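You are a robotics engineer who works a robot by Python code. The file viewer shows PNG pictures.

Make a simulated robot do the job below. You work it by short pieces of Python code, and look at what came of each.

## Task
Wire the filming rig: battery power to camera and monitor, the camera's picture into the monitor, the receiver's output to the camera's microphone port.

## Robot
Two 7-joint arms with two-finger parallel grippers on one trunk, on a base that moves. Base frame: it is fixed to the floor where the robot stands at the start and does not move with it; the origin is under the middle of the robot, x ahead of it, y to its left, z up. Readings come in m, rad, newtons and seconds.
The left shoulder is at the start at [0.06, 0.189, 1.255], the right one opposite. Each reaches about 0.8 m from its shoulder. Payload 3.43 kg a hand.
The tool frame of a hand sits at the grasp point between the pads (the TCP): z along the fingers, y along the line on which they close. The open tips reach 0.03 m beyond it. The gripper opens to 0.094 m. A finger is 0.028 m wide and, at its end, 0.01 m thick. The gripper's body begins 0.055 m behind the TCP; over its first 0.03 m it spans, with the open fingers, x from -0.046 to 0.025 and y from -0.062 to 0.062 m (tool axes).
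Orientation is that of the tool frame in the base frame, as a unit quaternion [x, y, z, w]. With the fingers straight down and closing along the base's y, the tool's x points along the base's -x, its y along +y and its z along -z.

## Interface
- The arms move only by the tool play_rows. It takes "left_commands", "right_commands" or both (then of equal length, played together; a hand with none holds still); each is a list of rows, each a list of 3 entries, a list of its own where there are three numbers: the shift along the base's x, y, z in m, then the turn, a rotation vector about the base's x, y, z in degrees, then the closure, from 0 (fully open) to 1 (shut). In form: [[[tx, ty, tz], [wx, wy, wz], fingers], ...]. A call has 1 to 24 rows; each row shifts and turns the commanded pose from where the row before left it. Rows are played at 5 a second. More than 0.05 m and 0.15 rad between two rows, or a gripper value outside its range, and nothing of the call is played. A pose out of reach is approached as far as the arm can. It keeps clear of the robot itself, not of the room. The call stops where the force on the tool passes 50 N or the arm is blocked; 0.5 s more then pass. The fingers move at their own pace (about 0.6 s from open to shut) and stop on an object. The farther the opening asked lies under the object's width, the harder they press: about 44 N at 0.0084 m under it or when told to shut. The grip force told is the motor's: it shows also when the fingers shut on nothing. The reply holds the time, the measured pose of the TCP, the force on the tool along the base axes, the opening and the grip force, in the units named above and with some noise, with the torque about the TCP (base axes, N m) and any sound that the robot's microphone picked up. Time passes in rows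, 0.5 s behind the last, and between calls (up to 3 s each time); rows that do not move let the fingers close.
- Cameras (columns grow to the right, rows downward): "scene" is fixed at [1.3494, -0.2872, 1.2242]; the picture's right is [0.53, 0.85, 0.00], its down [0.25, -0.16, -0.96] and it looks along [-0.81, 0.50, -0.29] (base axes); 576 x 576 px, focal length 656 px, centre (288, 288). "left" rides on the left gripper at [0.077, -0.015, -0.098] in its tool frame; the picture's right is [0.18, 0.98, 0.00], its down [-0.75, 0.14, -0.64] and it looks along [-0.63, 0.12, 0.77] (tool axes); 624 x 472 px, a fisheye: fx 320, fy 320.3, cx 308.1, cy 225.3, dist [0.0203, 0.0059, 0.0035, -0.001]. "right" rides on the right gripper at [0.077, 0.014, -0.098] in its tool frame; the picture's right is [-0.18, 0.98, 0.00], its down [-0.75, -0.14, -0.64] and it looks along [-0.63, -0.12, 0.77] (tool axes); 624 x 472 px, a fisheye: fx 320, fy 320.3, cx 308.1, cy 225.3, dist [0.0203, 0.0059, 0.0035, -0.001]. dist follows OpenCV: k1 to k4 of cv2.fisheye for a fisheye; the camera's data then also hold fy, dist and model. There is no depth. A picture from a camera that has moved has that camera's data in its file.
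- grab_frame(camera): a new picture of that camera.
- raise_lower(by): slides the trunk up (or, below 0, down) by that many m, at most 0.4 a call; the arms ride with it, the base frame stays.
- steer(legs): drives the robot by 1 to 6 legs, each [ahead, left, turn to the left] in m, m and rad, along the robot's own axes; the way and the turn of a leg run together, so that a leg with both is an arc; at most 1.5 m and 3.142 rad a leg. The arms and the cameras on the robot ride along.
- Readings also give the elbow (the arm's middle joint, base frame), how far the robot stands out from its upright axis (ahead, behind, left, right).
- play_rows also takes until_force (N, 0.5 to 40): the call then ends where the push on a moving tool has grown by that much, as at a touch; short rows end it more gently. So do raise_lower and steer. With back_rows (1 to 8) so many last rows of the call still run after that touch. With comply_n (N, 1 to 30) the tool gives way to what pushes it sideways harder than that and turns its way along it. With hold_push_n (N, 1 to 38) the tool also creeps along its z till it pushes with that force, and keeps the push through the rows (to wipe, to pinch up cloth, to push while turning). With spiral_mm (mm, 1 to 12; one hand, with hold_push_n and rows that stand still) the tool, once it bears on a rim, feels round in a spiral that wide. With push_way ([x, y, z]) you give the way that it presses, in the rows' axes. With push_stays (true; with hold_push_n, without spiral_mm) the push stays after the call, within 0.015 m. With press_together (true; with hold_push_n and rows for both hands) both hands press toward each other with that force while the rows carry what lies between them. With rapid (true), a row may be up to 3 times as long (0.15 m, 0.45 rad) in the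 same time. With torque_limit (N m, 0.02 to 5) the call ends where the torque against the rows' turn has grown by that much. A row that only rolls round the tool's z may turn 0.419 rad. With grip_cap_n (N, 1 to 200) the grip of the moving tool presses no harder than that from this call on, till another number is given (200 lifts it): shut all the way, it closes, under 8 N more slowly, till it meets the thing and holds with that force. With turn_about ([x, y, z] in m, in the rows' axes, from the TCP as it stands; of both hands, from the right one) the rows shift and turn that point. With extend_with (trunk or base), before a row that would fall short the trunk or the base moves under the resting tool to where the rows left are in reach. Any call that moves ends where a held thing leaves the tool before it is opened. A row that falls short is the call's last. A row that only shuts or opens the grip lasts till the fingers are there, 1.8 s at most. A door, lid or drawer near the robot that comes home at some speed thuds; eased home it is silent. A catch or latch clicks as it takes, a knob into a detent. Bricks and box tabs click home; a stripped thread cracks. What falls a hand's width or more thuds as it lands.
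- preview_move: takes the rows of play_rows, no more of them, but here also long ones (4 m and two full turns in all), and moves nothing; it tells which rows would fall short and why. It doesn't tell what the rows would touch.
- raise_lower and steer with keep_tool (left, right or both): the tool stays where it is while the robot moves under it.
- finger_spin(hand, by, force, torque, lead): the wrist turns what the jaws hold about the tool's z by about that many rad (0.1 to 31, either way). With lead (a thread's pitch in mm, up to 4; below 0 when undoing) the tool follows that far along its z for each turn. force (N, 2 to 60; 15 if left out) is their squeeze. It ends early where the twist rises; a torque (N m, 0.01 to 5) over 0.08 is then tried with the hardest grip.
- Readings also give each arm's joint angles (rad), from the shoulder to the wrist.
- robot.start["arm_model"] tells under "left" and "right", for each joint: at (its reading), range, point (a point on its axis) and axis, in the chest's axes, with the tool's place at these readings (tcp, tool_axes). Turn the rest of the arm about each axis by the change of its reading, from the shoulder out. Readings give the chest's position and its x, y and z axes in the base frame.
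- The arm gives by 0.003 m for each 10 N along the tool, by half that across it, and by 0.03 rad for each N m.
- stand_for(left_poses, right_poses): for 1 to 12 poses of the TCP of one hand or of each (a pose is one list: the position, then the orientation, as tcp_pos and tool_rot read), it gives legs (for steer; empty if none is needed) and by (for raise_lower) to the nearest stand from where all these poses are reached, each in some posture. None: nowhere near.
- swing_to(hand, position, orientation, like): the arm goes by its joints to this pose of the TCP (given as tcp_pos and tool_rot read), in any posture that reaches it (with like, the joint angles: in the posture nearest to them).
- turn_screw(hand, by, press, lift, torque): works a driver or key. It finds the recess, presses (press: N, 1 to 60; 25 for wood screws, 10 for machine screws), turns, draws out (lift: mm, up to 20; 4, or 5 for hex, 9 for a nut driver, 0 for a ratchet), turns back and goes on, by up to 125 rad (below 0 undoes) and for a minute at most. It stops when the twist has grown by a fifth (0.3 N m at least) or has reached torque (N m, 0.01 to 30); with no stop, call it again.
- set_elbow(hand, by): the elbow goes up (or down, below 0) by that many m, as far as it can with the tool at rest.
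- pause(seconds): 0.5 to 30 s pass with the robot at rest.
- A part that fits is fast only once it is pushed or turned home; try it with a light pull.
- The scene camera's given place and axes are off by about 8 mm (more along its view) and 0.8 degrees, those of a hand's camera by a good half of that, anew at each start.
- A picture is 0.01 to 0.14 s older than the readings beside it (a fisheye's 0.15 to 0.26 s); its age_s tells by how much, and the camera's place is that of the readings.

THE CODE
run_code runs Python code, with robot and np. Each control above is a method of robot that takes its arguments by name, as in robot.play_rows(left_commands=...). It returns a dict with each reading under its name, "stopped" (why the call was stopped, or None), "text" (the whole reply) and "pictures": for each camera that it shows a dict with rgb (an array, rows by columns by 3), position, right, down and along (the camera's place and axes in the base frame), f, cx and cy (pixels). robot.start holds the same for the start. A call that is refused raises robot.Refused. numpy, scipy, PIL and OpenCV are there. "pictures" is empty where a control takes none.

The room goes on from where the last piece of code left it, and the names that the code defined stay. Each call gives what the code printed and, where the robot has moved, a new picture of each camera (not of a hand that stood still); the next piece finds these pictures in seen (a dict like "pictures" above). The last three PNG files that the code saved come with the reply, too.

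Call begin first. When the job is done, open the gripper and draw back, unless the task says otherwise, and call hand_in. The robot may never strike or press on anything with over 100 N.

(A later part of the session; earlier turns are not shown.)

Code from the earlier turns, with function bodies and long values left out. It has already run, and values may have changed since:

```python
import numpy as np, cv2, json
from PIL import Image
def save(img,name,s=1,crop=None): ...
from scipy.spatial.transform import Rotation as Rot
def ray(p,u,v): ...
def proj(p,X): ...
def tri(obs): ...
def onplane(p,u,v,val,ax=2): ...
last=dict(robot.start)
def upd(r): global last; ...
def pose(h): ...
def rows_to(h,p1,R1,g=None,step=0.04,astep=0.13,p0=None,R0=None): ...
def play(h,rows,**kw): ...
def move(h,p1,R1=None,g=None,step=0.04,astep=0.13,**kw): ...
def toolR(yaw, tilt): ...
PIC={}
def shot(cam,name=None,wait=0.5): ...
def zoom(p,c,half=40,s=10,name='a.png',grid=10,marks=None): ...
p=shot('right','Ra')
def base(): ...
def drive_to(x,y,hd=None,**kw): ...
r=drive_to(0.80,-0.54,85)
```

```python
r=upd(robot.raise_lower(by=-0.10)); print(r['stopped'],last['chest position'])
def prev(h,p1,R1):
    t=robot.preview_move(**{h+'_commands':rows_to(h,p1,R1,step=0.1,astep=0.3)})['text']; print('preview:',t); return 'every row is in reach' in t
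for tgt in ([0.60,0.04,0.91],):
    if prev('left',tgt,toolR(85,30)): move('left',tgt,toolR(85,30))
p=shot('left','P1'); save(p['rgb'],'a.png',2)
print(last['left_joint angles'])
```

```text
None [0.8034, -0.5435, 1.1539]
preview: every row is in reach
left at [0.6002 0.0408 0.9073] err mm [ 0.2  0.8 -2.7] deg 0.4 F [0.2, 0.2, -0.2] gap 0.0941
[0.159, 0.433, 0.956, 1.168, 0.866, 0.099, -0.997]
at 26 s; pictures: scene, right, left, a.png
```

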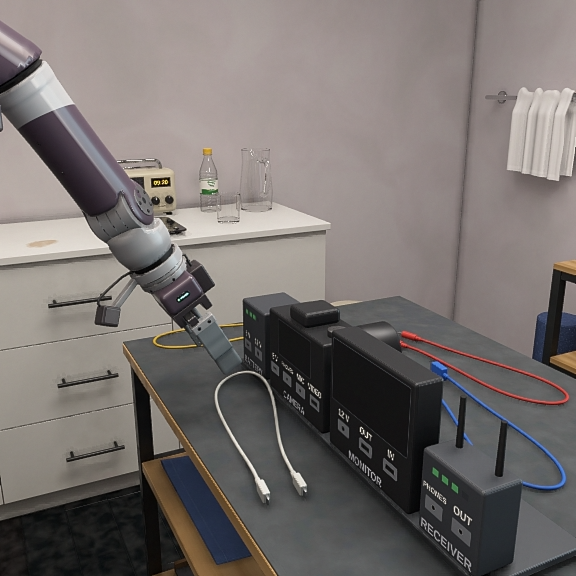

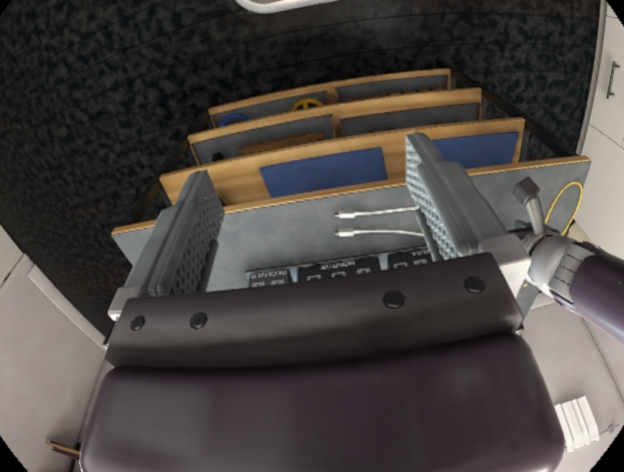

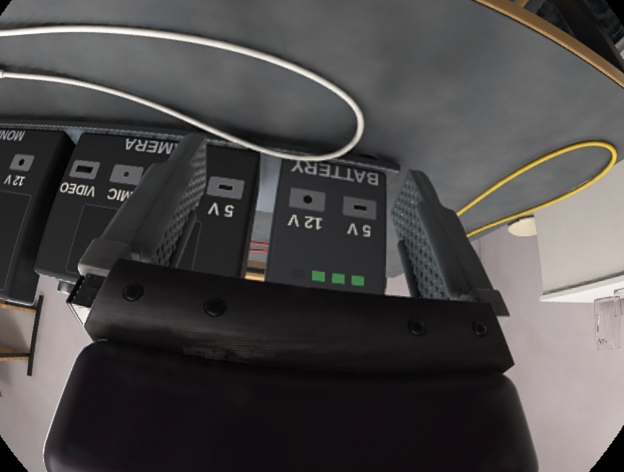

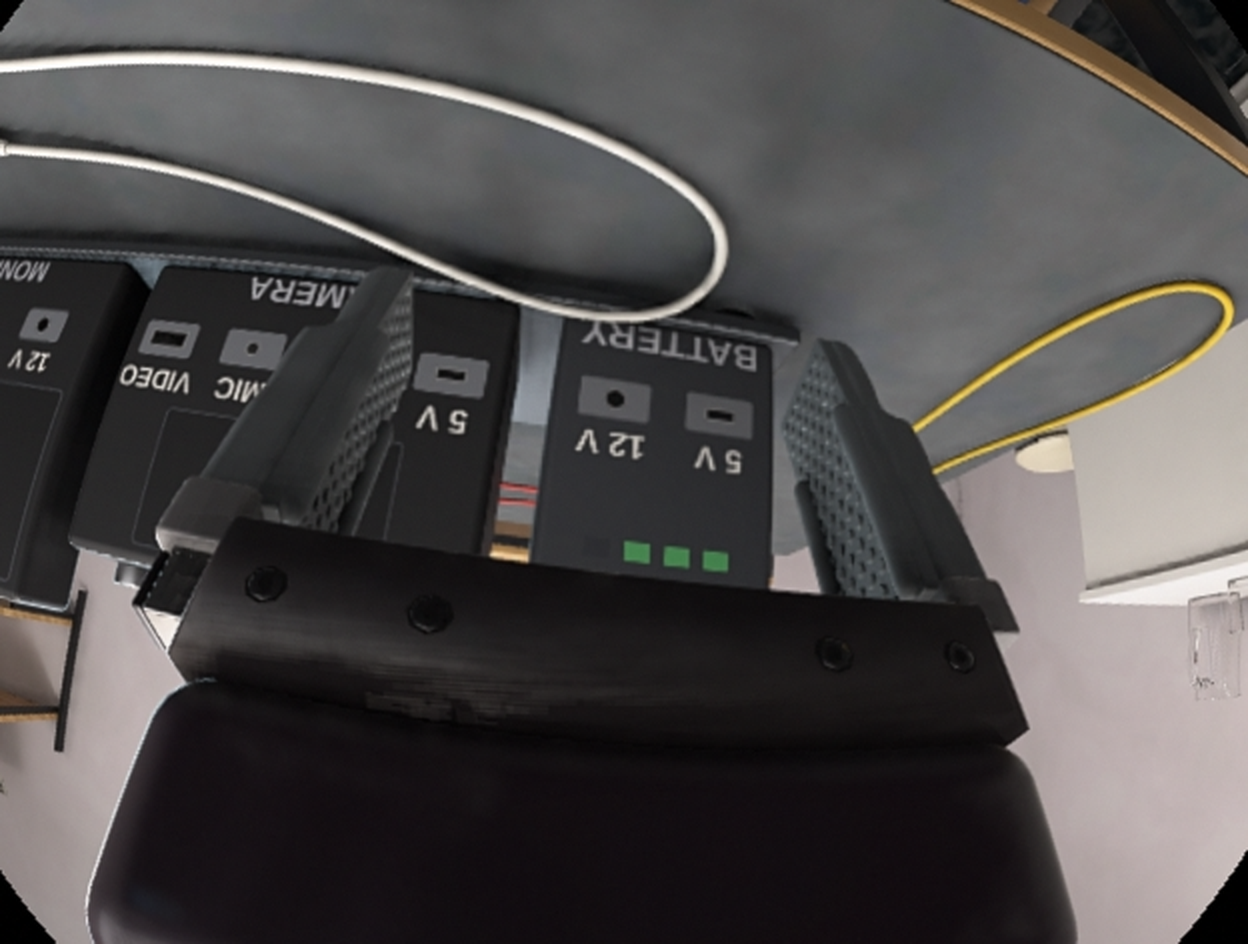

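```python
zoom(PIC['P1'],(295,195),(90,45),6,'a.png')
views=[([0.60,0.06,0.89],85,40),([0.57,0.05,0.90],65,25),([0.64,0.06,0.90],105,20),([0.66,0.06,0.90],85,30),([0.71,0.05,0.89],85,40),
       ([0.72,0.05,0.92],65,15),([0.77,0.04,0.90],100,30),([0.83,0.04,0.90],85,30),([0.89,0.03,0.90],80,35),([0.93,0.03,0.91],65,20),([0.99,0.03,0.90],75,35)]
for i,(t,y,ti) in enumerate(views):
    if prev('left',t,toolR(y,ti)):
        r=move('left',t,toolR(y,ti))
        if r['stopped']: break
        shot('left','V%d'%i,1.0)
    else: print('skip',i)
ims=[cv2.resize(PIC[k]['rgb'][60:330],None,fx=0.75,fy=0.75) for k in PIC if k.startswith('V')]
while len(ims)%3: ims.append(np.zeros_like(ims[0]))
save(np.vstack([np.hstack(ims[i:i+3]) for i in range(0,len(ims),3)]),'b.png')
```

```text
preview: every row is in reach
left at [0.5992 0.0574 0.8902] err mm [-0.8 -2.6  0.2] deg 0.1 F [-0.6, 0.1, 0.1] gap 0.0941
preview: every row is in reach
left at [0.567  0.05   0.8985] err mm [-3.   0.  -1.5] deg 0.3 F [-0.2, 0.2, 0.2] gap 0.0941
preview: every row is in reach
left at [0.6414 0.0593 0.9024] err mm [ 1.4 -0.7  2.4] deg 0.4 F [-0.3, 0.1, -0.1] gap 0.0941
preview: every row is in reach
left at [0.6599 0.0599 0.9   ] err mm [-0.1 -0.1  0. ] deg 0.4 F [0.5, 0.6, 0.0] gap 0.0941
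preview: every row is in reach
left at [0.7123 0.052  0.8901] err mm [2.3 2.  0.1] deg 0.2 F [0.5, 0.0, -0.4] gap 0.0941
preview: every row is in reach
left at [0.7183 0.0485 0.9202] err mm [-1.7 -1.5  0.2] deg 0.3 F [-0.1, -0.7, 0.8] gap 0.0941
preview: every row is in reach
left at [0.7697 0.0397 0.8991] err mm [-0.3 -0.3 -0.9] deg 0.5 F [0.3, -0.4, -0.2] gap 0.0941
preview: every row is in reach
left at [0.8295 0.0423 0.8997] err mm [-0.5  2.3 -0.3] deg 0.5 F [-0.9, -0.2, -1.7] gap 0.0941
preview: left hand would fall short: row 1 (row 1: the arm would meet the other arm; short by 0.041 m and 0.07 rad; the last pose is in reach with the trunk moved by -0.25 m; with extend_with the robot looks for a place from which the rows are in reach)
skip 8
preview: left hand would fall short: row 1, 2 (row 1: the arm would meet the other arm; short by 0.034 m and 0.14 rad; no clear posture reaches the last pose from here; it does with the base 0.0 m ahead and -0.1 to the left; it does with the tool turned by [-0.209, -0.454, -0.175] rad about the base axes; with extend_with the robot looks for a place from which the rows are in reach)
skip 9
preview: left hand would fall short: row 1, 2 (row 1: the arm would meet the other arm; short by 0.081 m and 0.105 rad; the last pose is in reach with the trunk moved by 0.2 m; with extend_with the robot looks for a place from which the rows are in reach)
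skip 10
at 47 s; pictures: scene, left, a.png, b.png
```

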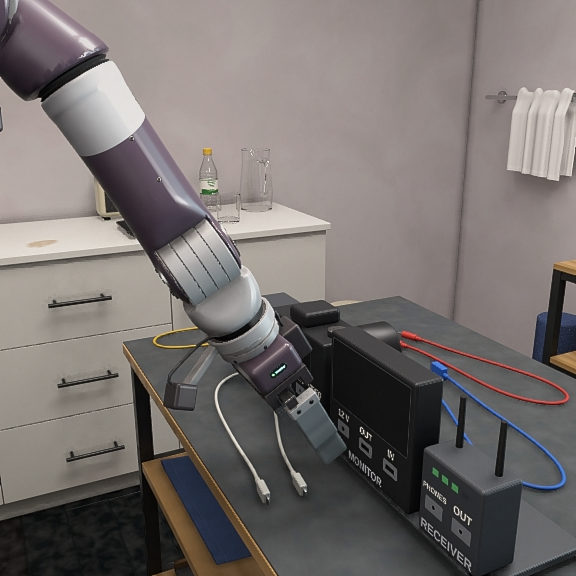

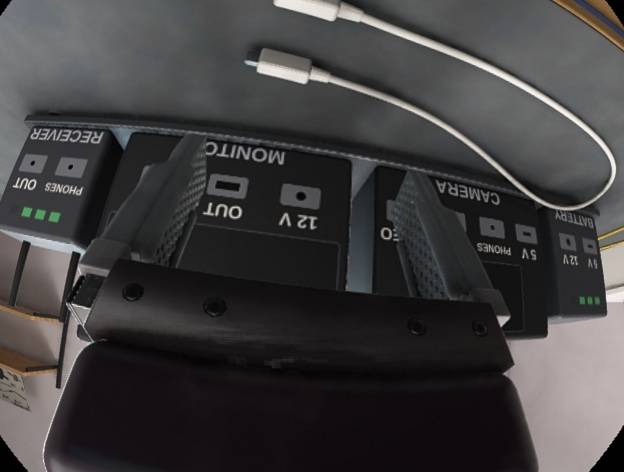

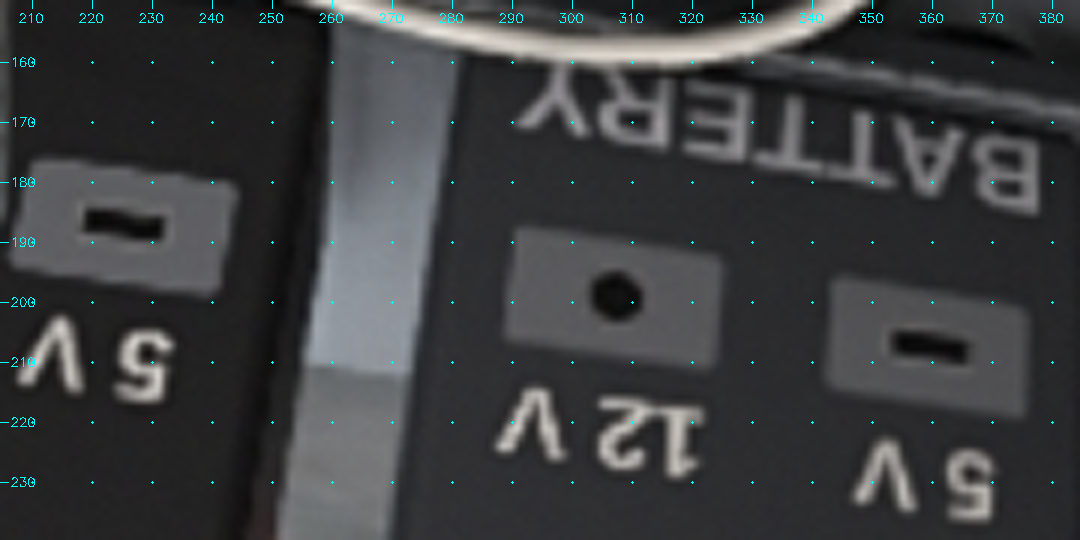

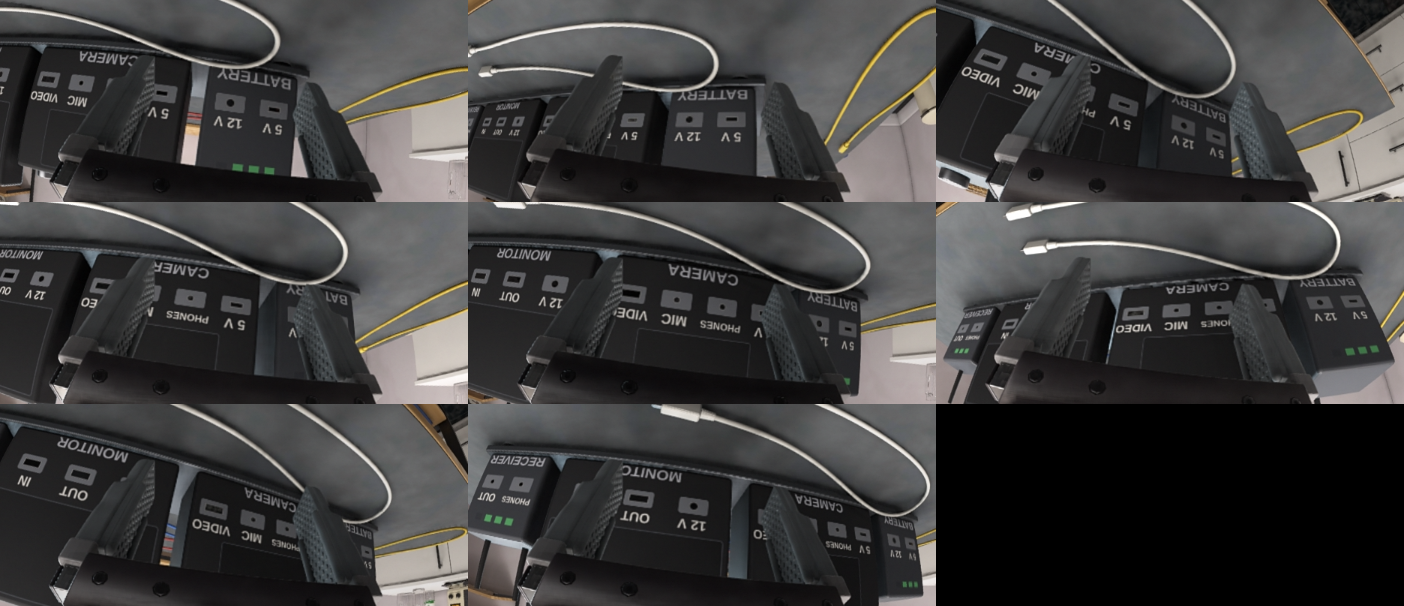

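```python
if prev('right',[1.18,-0.27,1.12],toolR(85,0)): move('right',[1.18,-0.27,1.12],toolR(85,0))
for i,(t,y,ti) in list(enumerate(views))[8:]+[(11,([0.95,0.03,0.90],95,30)),(12,([0.90,0.0,0.92],85,5))]:
    if prev('left',t,toolR(y,ti)):
        r=move('left',t,toolR(y,ti))
        if r['stopped']: break
        shot('left','V%d'%i,1.0)
    else: print('skip',i)
ims=[cv2.resize(PIC[k]['rgb'][0:330],None,fx=0.75,fy=0.75) for k in PIC if k.startswith('V') and int(k[1:])>=8]
while len(ims)%3: ims.append(np.zeros_like(ims[0]))
save(np.vstack([np.hstack(ims[i:i+3]) for i in range(0,len(ims),3)]),'b.png')
print('B12',tri([(PIC['P1'],307.3,199),(PIC['V0'],307,197)]))
print('M12',tri([(PIC['V7'],301,196),(PIC['V3'],56,163),(PIC['P1'],21,162)]))
```

```text
preview: every row is in reach
right at [ 1.1806 -0.2704  1.1201] err mm [ 0.6 -0.4  0.1] deg 0.3 F [-0.1, -0.2, 0.7] gap 0.094
preview: every row is in reach
left at [0.8893 0.0272 0.8996] err mm [-0.7 -2.8 -0.4] deg 0.5 F [-0.2, -0.4, 0.6] gap 0.0941
preview: every row is in reach
left at [0.9312 0.0327 0.909 ] err mm [ 1.2  2.7 -1. ] deg 0.4 F [-0.3, 0.1, 0.3] gap 0.0941
preview: every row is in reach
left at [0.9885 0.0278 0.9012] err mm [-1.5 -2.2  1.2] deg 0.4 F [-0.1, 0.3, -1.1] gap 0.0941
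preview: every row is in reach
left at [0.9513 0.0313 0.8998] err mm [ 1.3  1.3 -0.2] deg 0.3 F [-0.5, -0.2, 0.4] gap 0.0941
preview: every row is in reach
left at [0.9    0.0008 0.9209] err mm [0.  0.8 0.9] deg 0.5 F [0.1, 0.3, 0.5] gap 0.0941
B12 (array([0.5998, 0.1135, 0.867 ]), [0.0004, 0.0004])
M12 (array([0.8336, 0.1025, 0.8635]), [0.0, 0.0006, 0.0006])
at 61 s; pictures: scene, right, left, b.png
```

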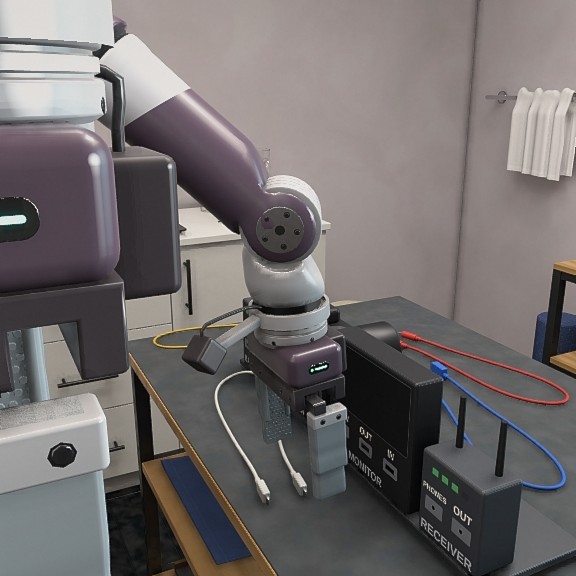

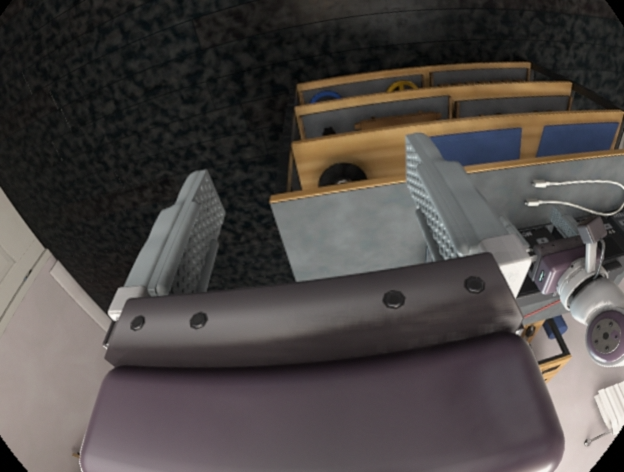

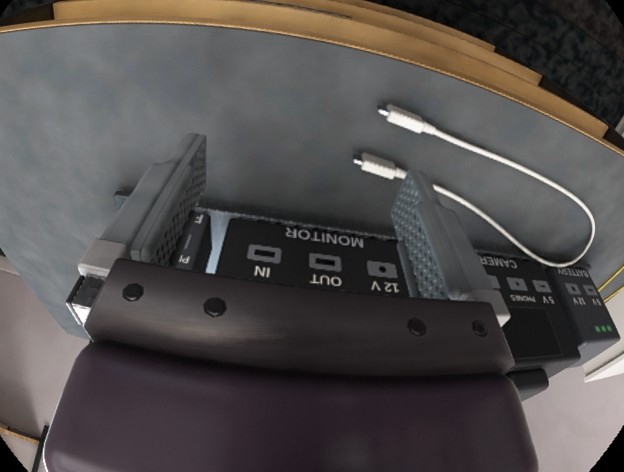

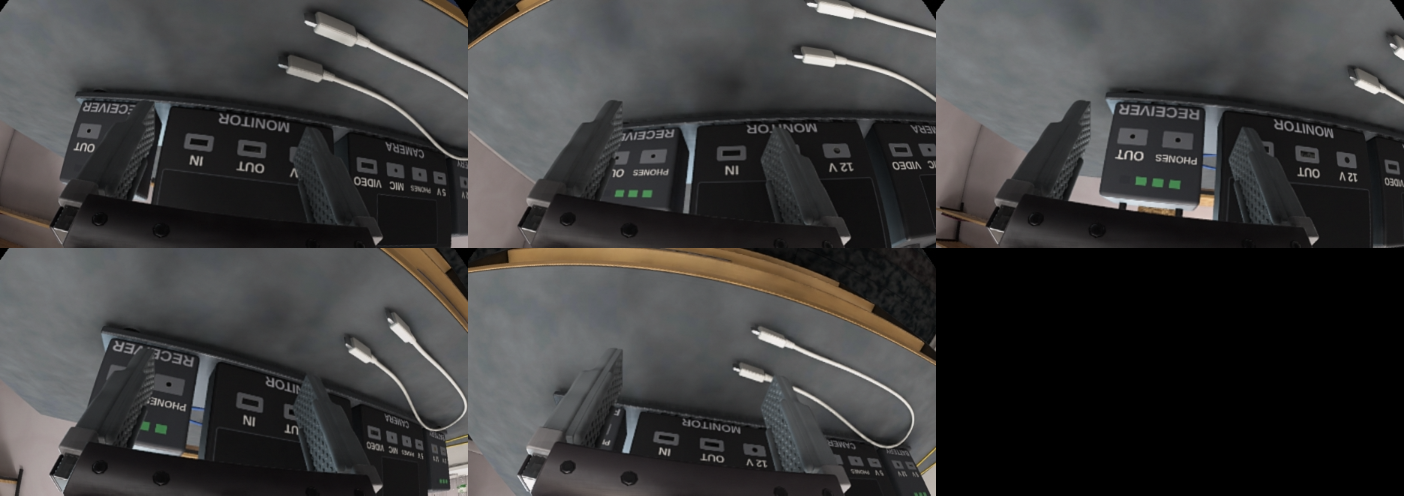

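```python
ang=np.radians(-4.8); O=np.array([0.8336,0.1025,0.0])
E1=np.array([np.cos(ang),np.sin(ang),0]); N=np.array([-np.sin(ang),np.cos(ang),0]); Z=np.array([0,0,1.])
def rect(p,c,ea,eb,wa,wb,res):
    a=np.arange(-wa,wa+1e-9,res); b=np.arange(wb,-wb-1e-9,-res)
    A,B=np.meshgrid(a,b)
    X=np.array(c)+A[...,None]*ea+B[...,None]*eb
    uv=proj(p,X.reshape(-1,3)).reshape(A.shape+(2,)).astype(np.float32)
    return cv2.remap(p['rgb'],uv[...,0],uv[...,1],cv2.INTER_CUBIC),a,b
ims=[]
for k in ['P1']+['V%d'%i for i in range(13)]:
    im,a,b=rect(PIC[k],O+[0,0,0.865]-0.04*E1,E1,Z,0.26,0.016,0.0004)
    cv2.putText(im,k,(5,20),cv2.FONT_HERSHEY_SIMPLEX,0.6,(0,255,255),1)
    ims.append(im)
save(np.vstack(ims),'a.png')
```

```text
at 61 s; pictures: a.png
```

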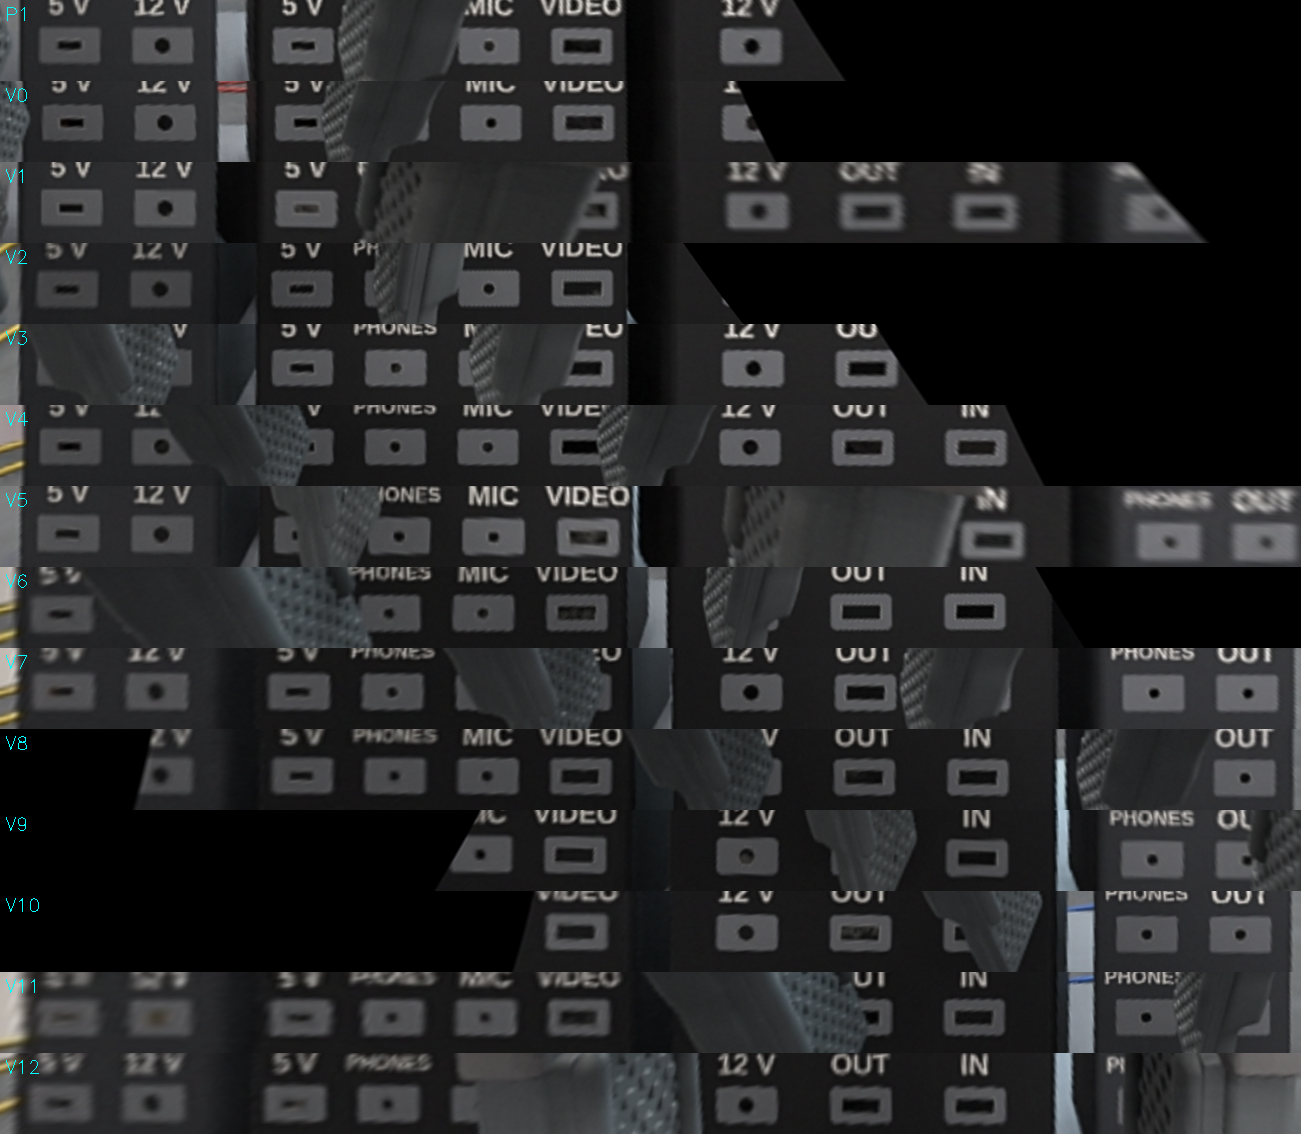

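```python
from scipy.optimize import least_squares
from scipy import ndimage as ndi
names=['B5','B12','C5','CPH','CMIC','CVID','M12','MOUT','MIN','RPH','ROUT']
px=[68,161,302,394,488,581,750,863,976,1150,1243]
PORT={n:O+[0,0,0.8635]-0.04*E1+(x*0.0004-0.26)*E1 for n,x in zip(names,px)}
def findplate(p,c,search=0.005,dbg=False):
    res=0.0002
    im,a,b=rect(p,c,E1,Z,0.0145+search,0.0088+search,res)
    g=im.astype(np.float32).mean(2)
    ta=np.arange(-0.0145,0.0145+1e-9,res); tb=np.arange(0.0088,-0.0088-1e-9,-res)
    A,B=np.meshgrid(ta,tb)
    T=((abs(A)<=0.012)&(abs(B)<=0.007)).astype(np.float32)
    T=cv2.GaussianBlur(T,(0,0),2.5)
    M=(~((abs(A)<=0.0092)&(abs(B)<=0.0045))).astype(np.float32)
    s=cv2.matchTemplate(g,T,cv2.TM_CCOEFF_NORMED,mask=M)
    s=np.nan_to_num(s,nan=-1,posinf=-1,neginf=-1)
    j,i=np.unravel_index(s.argmax(),s.shape)
    if not(0<i<s.shape[1]-1 and 0<j<s.shape[0]-1): return None,0
    di=0.5*(s[j,i-1]-s[j,i+1])/(s[j,i-1]-2*s[j,i]+s[j,i+1]); dj=0.5*(s[j-1,i]-s[j+1,i])/(s[j-1,i]-2*s[j,i]+s[j+1,i])
    da=a[0]+(i+di)*res-ta[0]; db=b[0]-(j+dj)*res-tb[0]
    X=np.array(c)+da*E1+db*Z
    return proj(p,X),float(s[j,i])
keys=['P1']+['V%d'%i for i in range(13)]
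OBS=[]
for k in keys:
    row=[]
    for n in names:
        uv=proj(PIC[k],PORT[n])
        if not(15<uv[0]<609 and 10<uv[1]<300): continue
        q,s=findplate(PIC[k],PORT[n])
        row.append('%s %.2f'%(n,s))
        if s>0.93: OBS.append((k,n,q))
    print(k,row)
print(len(OBS))
# camera pose vs tool pose consistency
for k in keys[:5]:
    p=PIC[k]; t,R=p['tcp']; Rc=np.array([p['right'],p['down'],p['along']]).T
    print(R.inv().apply(p['position']-t), np.degrees((R.inv()*Rot.from_matrix(Rc)).as_rotvec()))
```

```text
P1 ['B5 0.99', 'B12 0.99', 'C5 0.97', 'CPH 0.00', 'CMIC 0.95', 'CVID 0.99', 'M12 0.99']
V0 ['B5 0.98', 'B12 0.98', 'C5 0.73', 'CPH 0.40', 'CMIC 0.99', 'CVID 0.99']
V1 ['B5 0.98', 'B12 0.98', 'C5 0.97', 'CPH 0.00', 'CMIC 0.12', 'CVID 0.64', 'M12 0.98', 'MOUT 0.97', 'MIN 0.96']
V2 ['B5 0.98', 'B12 0.99', 'C5 0.98', 'CPH 0.45', 'CMIC 0.89', 'CVID 0.98']
V3 ['B5 0.50', 'B12 0.50', 'C5 0.98', 'CPH 0.98', 'CMIC 0.54', 'CVID 0.78', 'M12 0.98']
V4 ['B5 0.99', 'B12 0.76', 'C5 0.57', 'CPH 0.99', 'CMIC 0.99', 'CVID 0.76', 'M12 0.99', 'MOUT 0.99', 'MIN 0.99']
V5 ['B5 0.98', 'B12 0.98', 'C5 0.51', 'CPH 0.83', 'CMIC 0.96', 'CVID 0.97', 'M12 0.00', 'MOUT 0.00', 'MIN 0.00', 'RPH 0.00', 'ROUT 0.00']
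V6 ['B5 0.97', 'B12 0.00', 'C5 0.27', 'CPH 0.79', 'CMIC 0.98', 'CVID 0.98', 'M12 0.00', 'MOUT 0.98', 'MIN 0.98']
V7 ['B5 0.97', 'B12 0.98', 'C5 0.98', 'CPH 0.98', 'CMIC 0.58', 'CVID 0.52', 'M12 0.98', 'MOUT 0.96', 'MIN 0.44', 'RPH 0.98', 'ROUT 0.98']
V8 ['C5 0.99', 'CPH 0.99', 'CMIC 0.98', 'CVID 0.99', 'M12 0.58', 'MOUT 0.98', 'MIN 0.98', 'RPH 0.00', 'ROUT 0.99']
V9 ['CVID 0.98', 'M12 0.97', 'MOUT 0.35', 'MIN 0.98', 'RPH 0.97', 'ROUT 0.50']
V10 ['CVID 0.99', 'M12 0.98', 'MOUT 0.98', 'MIN 0.44', 'RPH 0.98', 'ROUT 0.98']
V11 ['B5 0.95', 'B12 0.96', 'C5 0.96', 'CPH 0.97', 'CMIC 0.98', 'CVID 0.98', 'M12 0.00', 'MOUT 0.62', 'MIN 0.98', 'RPH 0.80', 'ROUT 0.44']
V12 ['B5 0.96', 'B12 0.97', 'C5 0.97', 'CPH 0.98', 'CMIC 0.61', 'CVID 0.00', 'M12 0.97', 'MOUT 0.97', 'MIN 0.97', 'RPH 0.13', 'ROUT 0.08']
76
[ 0.0773 -0.0152 -0.0988] [-33.3922 -27.5162  75.8608]
[ 0.0769 -0.0152 -0.0986] [-33.2853 -27.5623  75.9342]
[ 0.0767 -0.015  -0.1002] [-33.2131 -27.6241  75.874 ]
[ 0.0775 -0.0148 -0.0996] [-33.2832 -27.5561  75.8552]
[ 0.0771 -0.0146 -0.0996] [-33.2746 -27.6938  75.9386]
at 61 s; pictures: none, as the robot has not moved
```

```python
def camR(p): return np.array([p['right'],p['down'],p['along']]).T
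def corr(p,m,d=None):
    # m: mount correction in camera axes (3 shift, 3 rotvec); d: per-view correction in base axes
    q=dict(p); Rc=Rot.from_matrix(camR(p)).as_matrix()
    pos=np.array(p['position'])+Rc@m[:3]; Rn=Rc@Rot.from_rotvec(m[3:6]).as_matrix()
    if d is not None: pos=pos+d[:3]; Rn=Rot.from_rotvec(d[3:6]).as_matrix()@Rn
    q['position']=pos; q['right'],q['down'],q['along']=Rn.T
    if len(m)>6: q['f']=p['f']*(1+m[6]); q['fy']=p['fy']*(1+m[6])
    return q
def unpack(x):
    m=x[:7]; a,off,z,sl=x[7:11]; s=x[11:22]; d=x[22:].reshape(-1,6)
    e=np.array([np.cos(a),np.sin(a),0]); n=np.array([-np.sin(a),np.cos(a),0])
    pts={nm:O+off*n+si*e+Z*(z+sl*si) for nm,si in zip(names,s)}
    return m,pts,d,e,n
def res(x,sp=0.0004,sr=0.002,sf=1e-5):
    m,pts,d,e,n=unpack(x)
    cams={k:corr(PIC[k],m,d[i]) for i,k in enumerate(keys)}
    r=[(proj(cams[k],pts[nm])-q)/0.2 for k,nm,q in OBS]
    return np.concatenate(r+[m[:3]/0.003,m[3:6]/0.008,[m[6]/sf],[x[10]/0.001],(d[:,:3]/sp).ravel(),(d[:,3:]/sr).ravel()])
x0=np.r_[np.zeros(7),ang,0,0.8635,0,[(PORT[n]-O)@E1 for n in names],np.zeros(6*len(keys))]
for sf in (0.01,1e-5):
    sol=least_squares(res,x0,x_scale=1e-3,kwargs=dict(sf=sf),loss='soft_l1',f_scale=2)
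    m,pts,d,e,n=unpack(sol.x)
    cov=np.linalg.inv(sol.jac.T@sol.jac); sd=np.sqrt(np.diag(cov))
    print('mount mm',m[:3]*1000,'deg',np.degrees(m[3:6]),'f',m[6],'sd',sd[:3]*1000,np.degrees(sd[3:6]),sd[6])
    print('ang',np.degrees(sol.x[7]),'rms px',np.sqrt(np.mean(sol.fun[:2*len(OBS)]**2))*0.2,'d rms',d[:,:3].std(0)*1000,np.degrees(d[:,3:].std(0)))
    print(np.diff(sol.x[11:22])*1000)
for k in pts: print(k,pts[k])
print(np.round(d*1000,1))
```

```text
mount mm [ 2.0998  1.0174 -3.2217] deg [-0.703  -0.2206 -0.1024] f 2.779304028894601e-05 sd [0.7136 0.9466 0.76  ] [0.1591 0.0797 0.0626] 0.0012330303604810573
ang -5.003647085962979 rms px 0.0476452965716685 d rms [0.3136 0.3664 0.3343] [0.0615 0.0317 0.0635]
[37.0331 55.9957 37.0511 37.0411 37.0136 67.5793 44.957  45.0238 68.5129 36.9544]
mount mm [ 2.1002  1.0187 -3.2152] deg [-0.7027 -0.2207 -0.1023] f 1.8281893792498225e-09 sd [0.7132 0.9445 0.7023] [0.1587 0.0795 0.0626] 9.9996761327953e-06
ang -5.003719872114245 rms px 0.04769752362985331 d rms [0.3137 0.3666 0.3342] [0.0615 0.0316 0.0633]
[37.0336 55.9962 37.0519 37.0413 37.014  67.5801 44.9571 45.0242 68.5134 36.955 ]
B5 [0.5613 0.1228 0.868 ]
B12 [0.5982 0.1195 0.8681]
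C5 [0.654  0.1147 0.8681]
CPH [0.6909 0.1114 0.8681]
CMIC [0.7278 0.1082 0.8681]
CVID [0.7647 0.105  0.8681]
M12 [0.832  0.0991 0.8681]
MOUT [0.8768 0.0952 0.8681]
MIN [0.9216 0.0912 0.8681]
RPH [0.9899 0.0853 0.8681]
ROUT [1.0267 0.082  0.8681]
[[ 0.  -0.5  0.4  0.6 -0.7 -1.5]
 [-0.3 -0.1 -0.  -0.3  0.5  0.8]
 [ 0.3 -0.1  0.  -0.   0.3 -1. ]
 [-0.1  0.1 -0.1 -0.1 -0.4 -0.3]
 [ 0.3  0.1 -0.1 -0.3 -0.1 -0.6]
 [ 0.3 -0.3  0.1 -0.2 -0.5 -0.5]
 [-0.5  0.4 -0.2  0.3  1.2  2. ]
 [ 0.5  0.4  0.1  1.1  0.1 -2. ]
 [-0.5  0.8 -0.4 -0.6 -0.1 -0.6]
 [-0.2 -0.1  0.9  3.4  0.2  1.4]
 [-0.   0.4 -0.5 -0.8 -0.5  0.2]
 [ 0.2 -0.2 -0.2 -1.2 -0.2 -0.4]
 [-0.1 -0.2  0.2  0.3  0.5  1.3]
 [ 0.3 -0.5  0.2 -0.5  1.   0.8]]
at 61 s; pictures: none, as the robot has not moved
```

```python
MOUNT={'left':m[:6].copy(),'right':np.zeros(6)}
PORT={k:v.copy() for k,v in pts.items()}; E1=e.copy(); N=n.copy()
def C(k,h='left'):
    p=PIC[k] if isinstance(k,str) else k
    return corr(p,MOUNT[h])
zoom(PIC['V8'],(425,65),(70,60),7,'a.png')
zoom(PIC['V12'],(395,140),(60,50),8,'b.png')
zoom(PIC['V7'],(295,45),(70,45),7,'c.png')
```

```text
at 61 s; pictures: a.png, b.png, c.png
```

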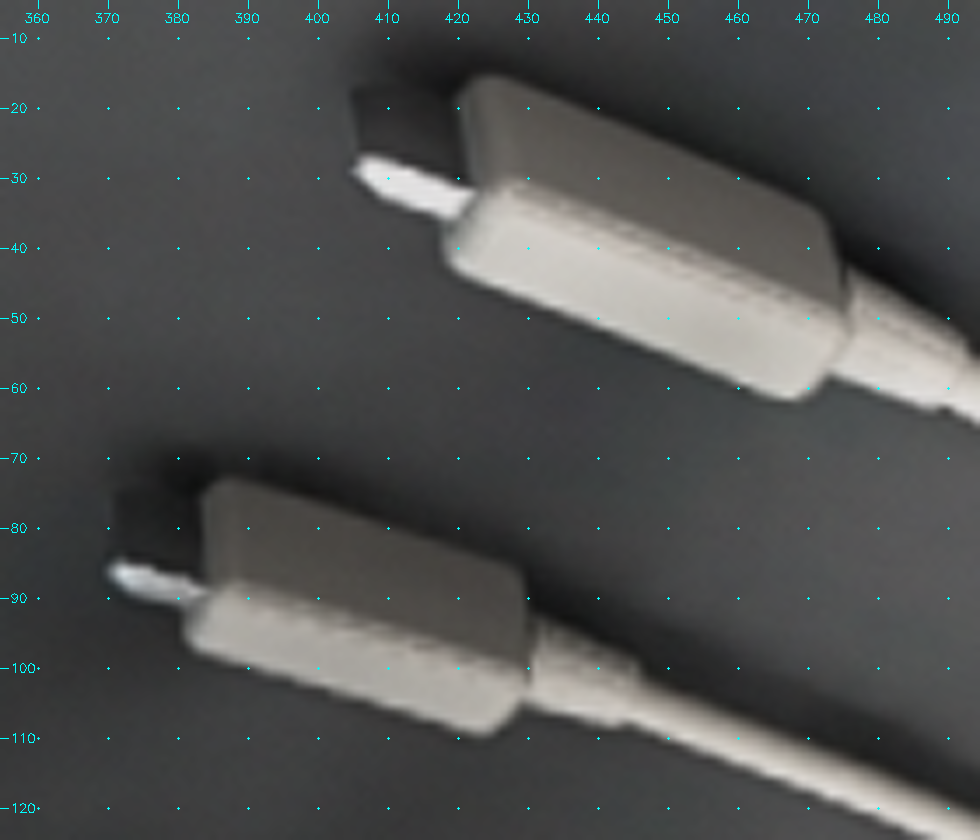

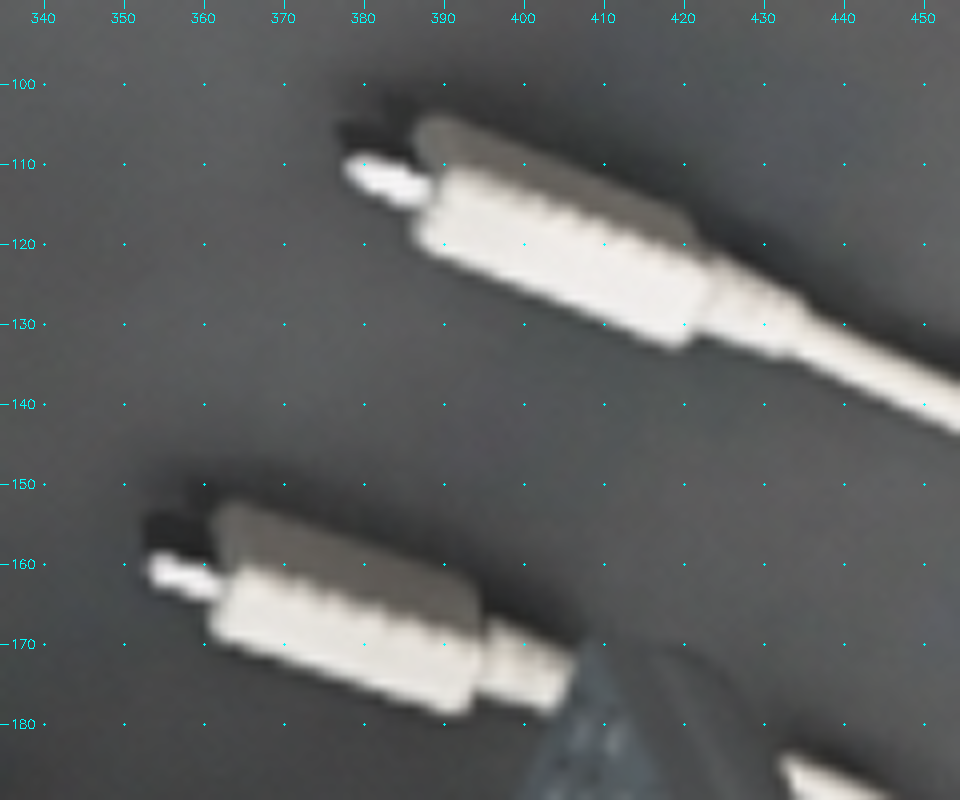

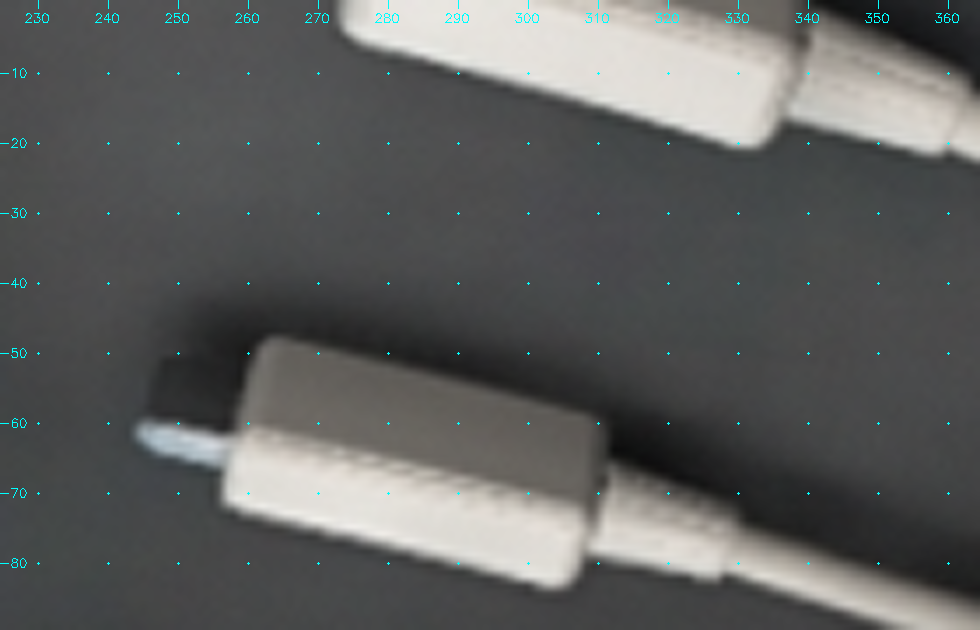

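```python
V7,V8,V12=C('V7'),C('V8'),C('V12')
def T(*a):
    X,e=tri(a); return X
w2={'tip':[(V7,244,61),(V8,370.2,86),(V12,353,160.5)],
    'root':[(V7,257.5,64.5),(V8,383.5,90.5),(V12,362,163)],
    'top_f_far':[(V7,255.8,72),(V8,380.5,96.5),(V12,360.3,169.3)],
    'top_r_far':[(V7,306.5,84.5),(V8,425.5,110.5),(V12,392.5,179.5)],
    'bot_f_near':[(V7,261.5,46.8),(V8,384.5,71.5),(V12,361.5,151)],
    'bot_r_near':[(V7,312,59),(V8,429.5,85.5),(V12,394.7,161.7)],
    'top_f_near':[(V7,258.5,61.5),(V8,386,87.5),(V12,363.5,160)]}
for k,v in w2.items(): print(k,tri(v))
w1={'tip':[(V8,405.3,28.5),(V12,377.7,110)],'root':[(V8,421.5,34),(V12,388.5,113.5)],
    'top_f_far':[(V8,417.3,42.3),(V12,385.7,120.3)],'top_r_far':[(V8,469.5,63),(V12,419.5,133.7)],'bot_f_near':[(V8,421.5,14),(V12,387,102.7)]}
for k,v in w1.items(): print(k,tri(v))
# table edge points
for (k,u,v) in (('V12',10,32),('V12',300,32),('V12',560,115)):
    print('edge',onplane(C(k),u,v,0.818))
Ly=C('Ly');Lr=C('Lr')
print('yellow',[onplane(Ly,u,v,0.8235) for u,v in((331.5,147.5),(317,145),(271.5,136),(254,132),(315,202.5),(301,200.5),(260.5,192))])
print('red',[onplane(Lr,u,v,0.823) for u,v in((324,151.5),(324.5,172),(326,207),(255,157),(258.5,176),(264.5,209.5))])
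```

```text
tip (array([0.8665, 0.0294, 0.8309]), [0.0006, 0.0008, 0.0011])
root (array([0.8598, 0.0304, 0.8317]), [0.0005, 0.0007, 0.0007])
top_f_far (array([0.8605, 0.0348, 0.8327]), [0.0007, 0.0009, 0.0011])
top_r_far (array([0.8352, 0.0406, 0.8326]), [0.0005, 0.0007, 0.0006])
bot_f_near (array([0.8597, 0.0273, 0.8214]), [0.0004, 0.0006, 0.0005])
bot_r_near (array([0.8341, 0.0325, 0.8216]), [0.0004, 0.0007, 0.0008])
top_f_near (array([0.8592, 0.028 , 0.8318]), [0.0006, 0.0008, 0.0005])
tip (array([ 0.8567, -0.0077,  0.8272]), [0.0002, 0.0002])
root (array([ 0.8495, -0.0067,  0.8278]), [0.0003, 0.0003])
top_f_far (array([ 0.85  , -0.0016,  0.8277]), [0.0003, 0.0003])
top_r_far (array([0.8244, 0.0038, 0.8284]), [0.0003, 0.0003])
bot_f_near (array([ 0.8493, -0.01  ,  0.8179]), [0.0003, 0.0003])
edge [ 1.1279 -0.064   0.818 ]
edge [ 0.9098 -0.0488  0.818 ]
edge [ 0.7098 -0.0334  0.818 ]
yellow [array([0.4023, 0.3469, 0.8235]), array([0.4024, 0.3382, 0.8235]), array([0.4012, 0.3112, 0.8235]), array([0.4003, 0.3008, 0.8235]), array([0.4437, 0.3452, 0.8235]), array([0.4438, 0.3358, 0.8235]), array([0.4417, 0.3088, 0.8235])]
red [array([0.5585, 0.4112, 0.823 ]), array([0.5724, 0.4144, 0.823 ]), array([0.5989, 0.421 , 0.823 ]), array([0.569 , 0.3712, 0.823 ]), array([0.5822, 0.3745, 0.823 ]), array([0.6082, 0.3807, 0.823 ])]
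at 61 s; pictures: none, as the robot has not moved
```

```python
DV={k:d[i].copy() for i,k in enumerate(keys)}
def C(k,h='left'):
    if isinstance(k,str):
        if k.startswith('R'): h='right'
        return corr(PIC[k],MOUNT[h],DV.get(k))
    return corr(k,MOUNT[h])
mp={id(V7):C('V7'),id(V8):C('V8'),id(V12):C('V12')}
for w in (w2,w1):
    for k,v in w.items(): print(k,tri([(mp[id(a)],b,c) for a,b,c in v]))
zoom(PIC['V9'],(490,45),(60,45),8,'a.png')
zoom(PIC['V11'],(500,125),(65,55),8,'b.png')
```

```text
tip (array([0.8661, 0.029 , 0.8319]), [0.0002, 0.0001, 0.0003])
root (array([0.8595, 0.0298, 0.8329]), [0.0001, 0.0002, 0.0001])
top_f_far (array([0.8602, 0.0341, 0.8339]), [0.0003, 0.0003, 0.0004])
top_r_far (array([0.8351, 0.0395, 0.8342]), [0.0001, 0.0002, 0.0002])
bot_f_near (array([0.8593, 0.0267, 0.8226]), [0.0001, 0.0001, 0.0002])
bot_r_near (array([0.834 , 0.0314, 0.8234]), [0.0001, 0.0003, 0.0002])
top_f_near (array([0.8588, 0.0274, 0.833 ]), [0.0002, 0.0003, 0.0003])
tip (array([ 0.8574, -0.01  ,  0.8315]), [0.0001, 0.0001])
root (array([ 0.8504, -0.0091,  0.8322]), [0.0, 0.0])
top_f_far (array([ 0.8509, -0.004 ,  0.8319]), [0.0001, 0.0001])
top_r_far (array([0.826 , 0.001 , 0.8328]), [0.0005, 0.0005])
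bot_f_near (array([ 0.8503, -0.0124,  0.8227]), [0.0, 0.0])
at 61 s; pictures: a.png, b.png
```

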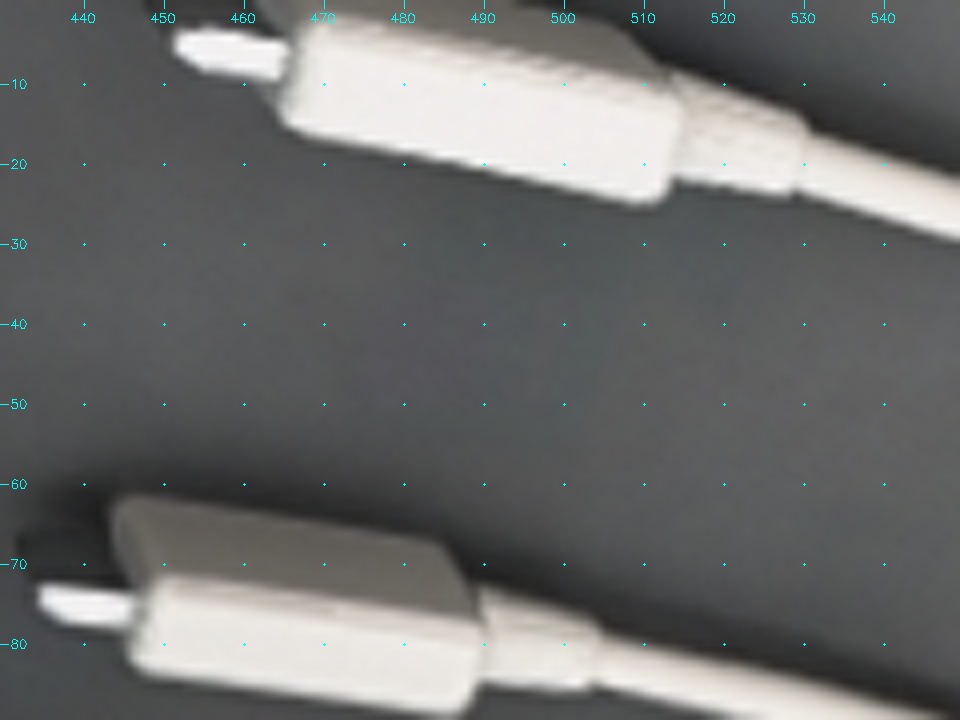

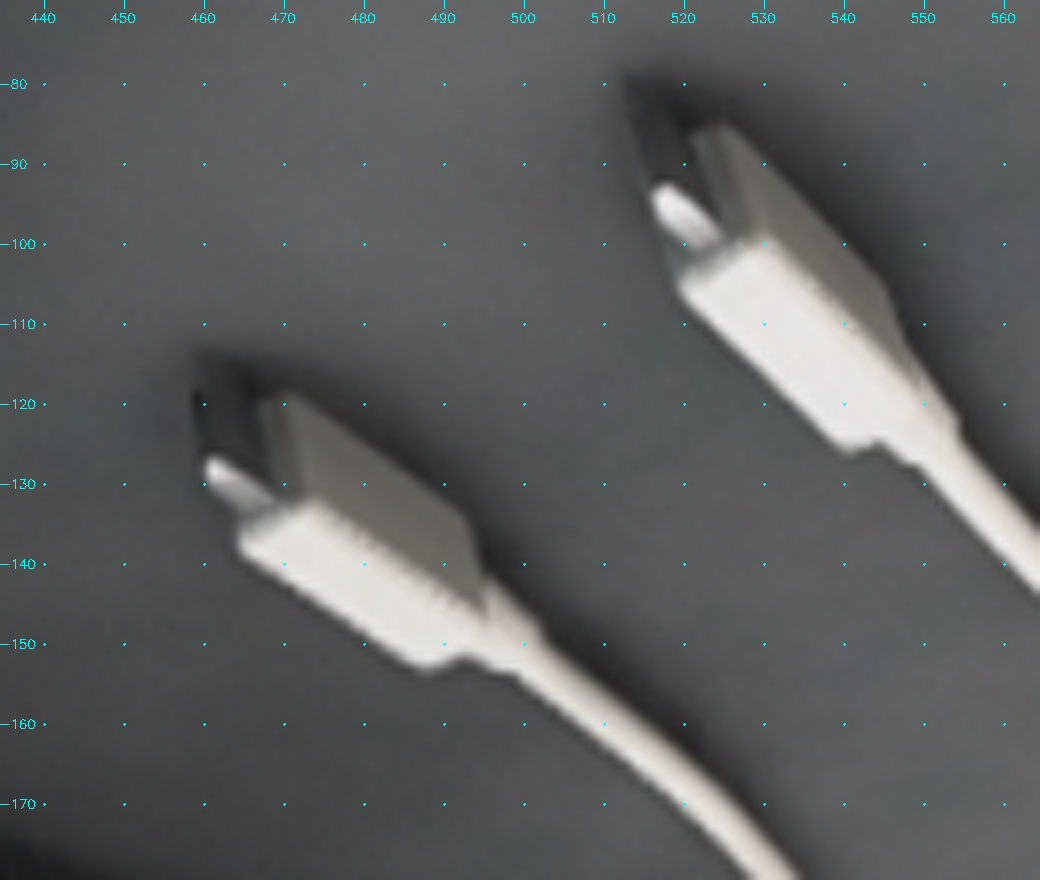

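```python
if prev('right',[1.15,-0.42,1.12],toolR(40,0)): move('right',[1.15,-0.42,1.12],toolR(40,0))
move('left',[0.95,-0.01,0.90],toolR(85,0),g=1.0)
move('left',[0.95,-0.01,0.866],toolR(85,0))
r=play('left',[[[0,0,-0.001],[0,0,0],1.0]]*22,until_force=3)
print(r['text'])
r=upd(robot.pause(seconds=1)); print(r['text'][:300])
p=shot('left','Lclosed',0); save(p['rgb'],'a.png',2)
s=shot('scene','Sclosed',0); zoom(s,(330,470),105,5,'b.png',grid=20)
```

```text
preview: every row is in reach
right at [ 1.1489 -0.4198  1.1222] err mm [-1.1  0.2  2.2] deg 0.4 F [-0.3, -0.7, -0.2] gap 0.094
left at [ 0.9411 -0.011   0.9045] err mm [-8.9 -1.   4.5] deg 0.7 F [1.2, -0.6, -1.3] gap 0.0
left at [ 0.9494 -0.0113  0.8639] err mm [-0.6 -1.3 -2.1] deg 0.7 F [0.2, -0.9, 0.2] gap 0.0
STOPPED: stopped in row 16 (left hand): the force on the tool changed by as much as was asked; the commanded pose now lies on the row's line, as far along as the tool got
time_s: 68.0
left_tcp_pos: [0.9505, -0.0087, 0.8492]
left_tool_rot: [-0.676, 0.737, 0.004, -0.002]
left_force: [0.1, -0.2, 0.9]
left_ft_torque: [-0.01, 0.0, -0.03]
left_finger_gap: 0.0
left_grip_force: 34.3
left_joint angles: [-0.538, 1.503, -0.216, 0.883, -0.007, 0.97, 0.543]
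left_elbow: [0.8101, -0.2062, 1.1792]
right_tcp_pos: [1.1488, -0.4184, 1.1214]
right_tool_rot: [-0.344, 0.939, -0.005, 0.002]
right_force: [-0.1, 0.1, 0.3]
right_ft_torque: [-0.03, 0.02, 0.02]
right_finger_gap: 0.094
right_grip_force: 0.1
right_joint angles: [0.972, -0.33, 0.051, 2.529, -0.012, 0.887, -0.185]
right_elbow: [0.942, -0.5314, 1.4698]
left joints allow a turn about the tool's z of: [3.491, -2.443]
trunk travel left (down, up): [-0.73, 0.26]
robot x, y, heading: [0.8043, -0.5408, 1.482]
stands out: [0.597, 0.262, 0.278, 0.387]
chest position: [0.8038, -0.5437, 1.158]
chest axes: [[0.0886, 0.9961, -0.0011], [-0.9961, 0.0886, 0.0009], [0.001, 0.001, 1.0]]
stopped in row 16 (left hand): the force on the tool changed by as much as was asked; the commanded pose now lies on the row's line, as far along as the tool got
time_s: 69.0
left_tcp_pos: [0.9507, -0.0087, 0.8492]
left_tool_rot: [-0.676, 0.737, 0.004, -0.002]
left_force: [-0.8, -0.5, 0.6]
left_mean force: [-0.21, -0.18, 0.55]
left_ft_torque: [-0.02, 0.01, -0.01]
left_finger_gap: 0.0
left_grip_force: 34.4
left_joint angles: [-0.538, 1.503, -0.216, 0.883, -0.
at 69 s; pictures: scene, right, left, a.png, b.png
```

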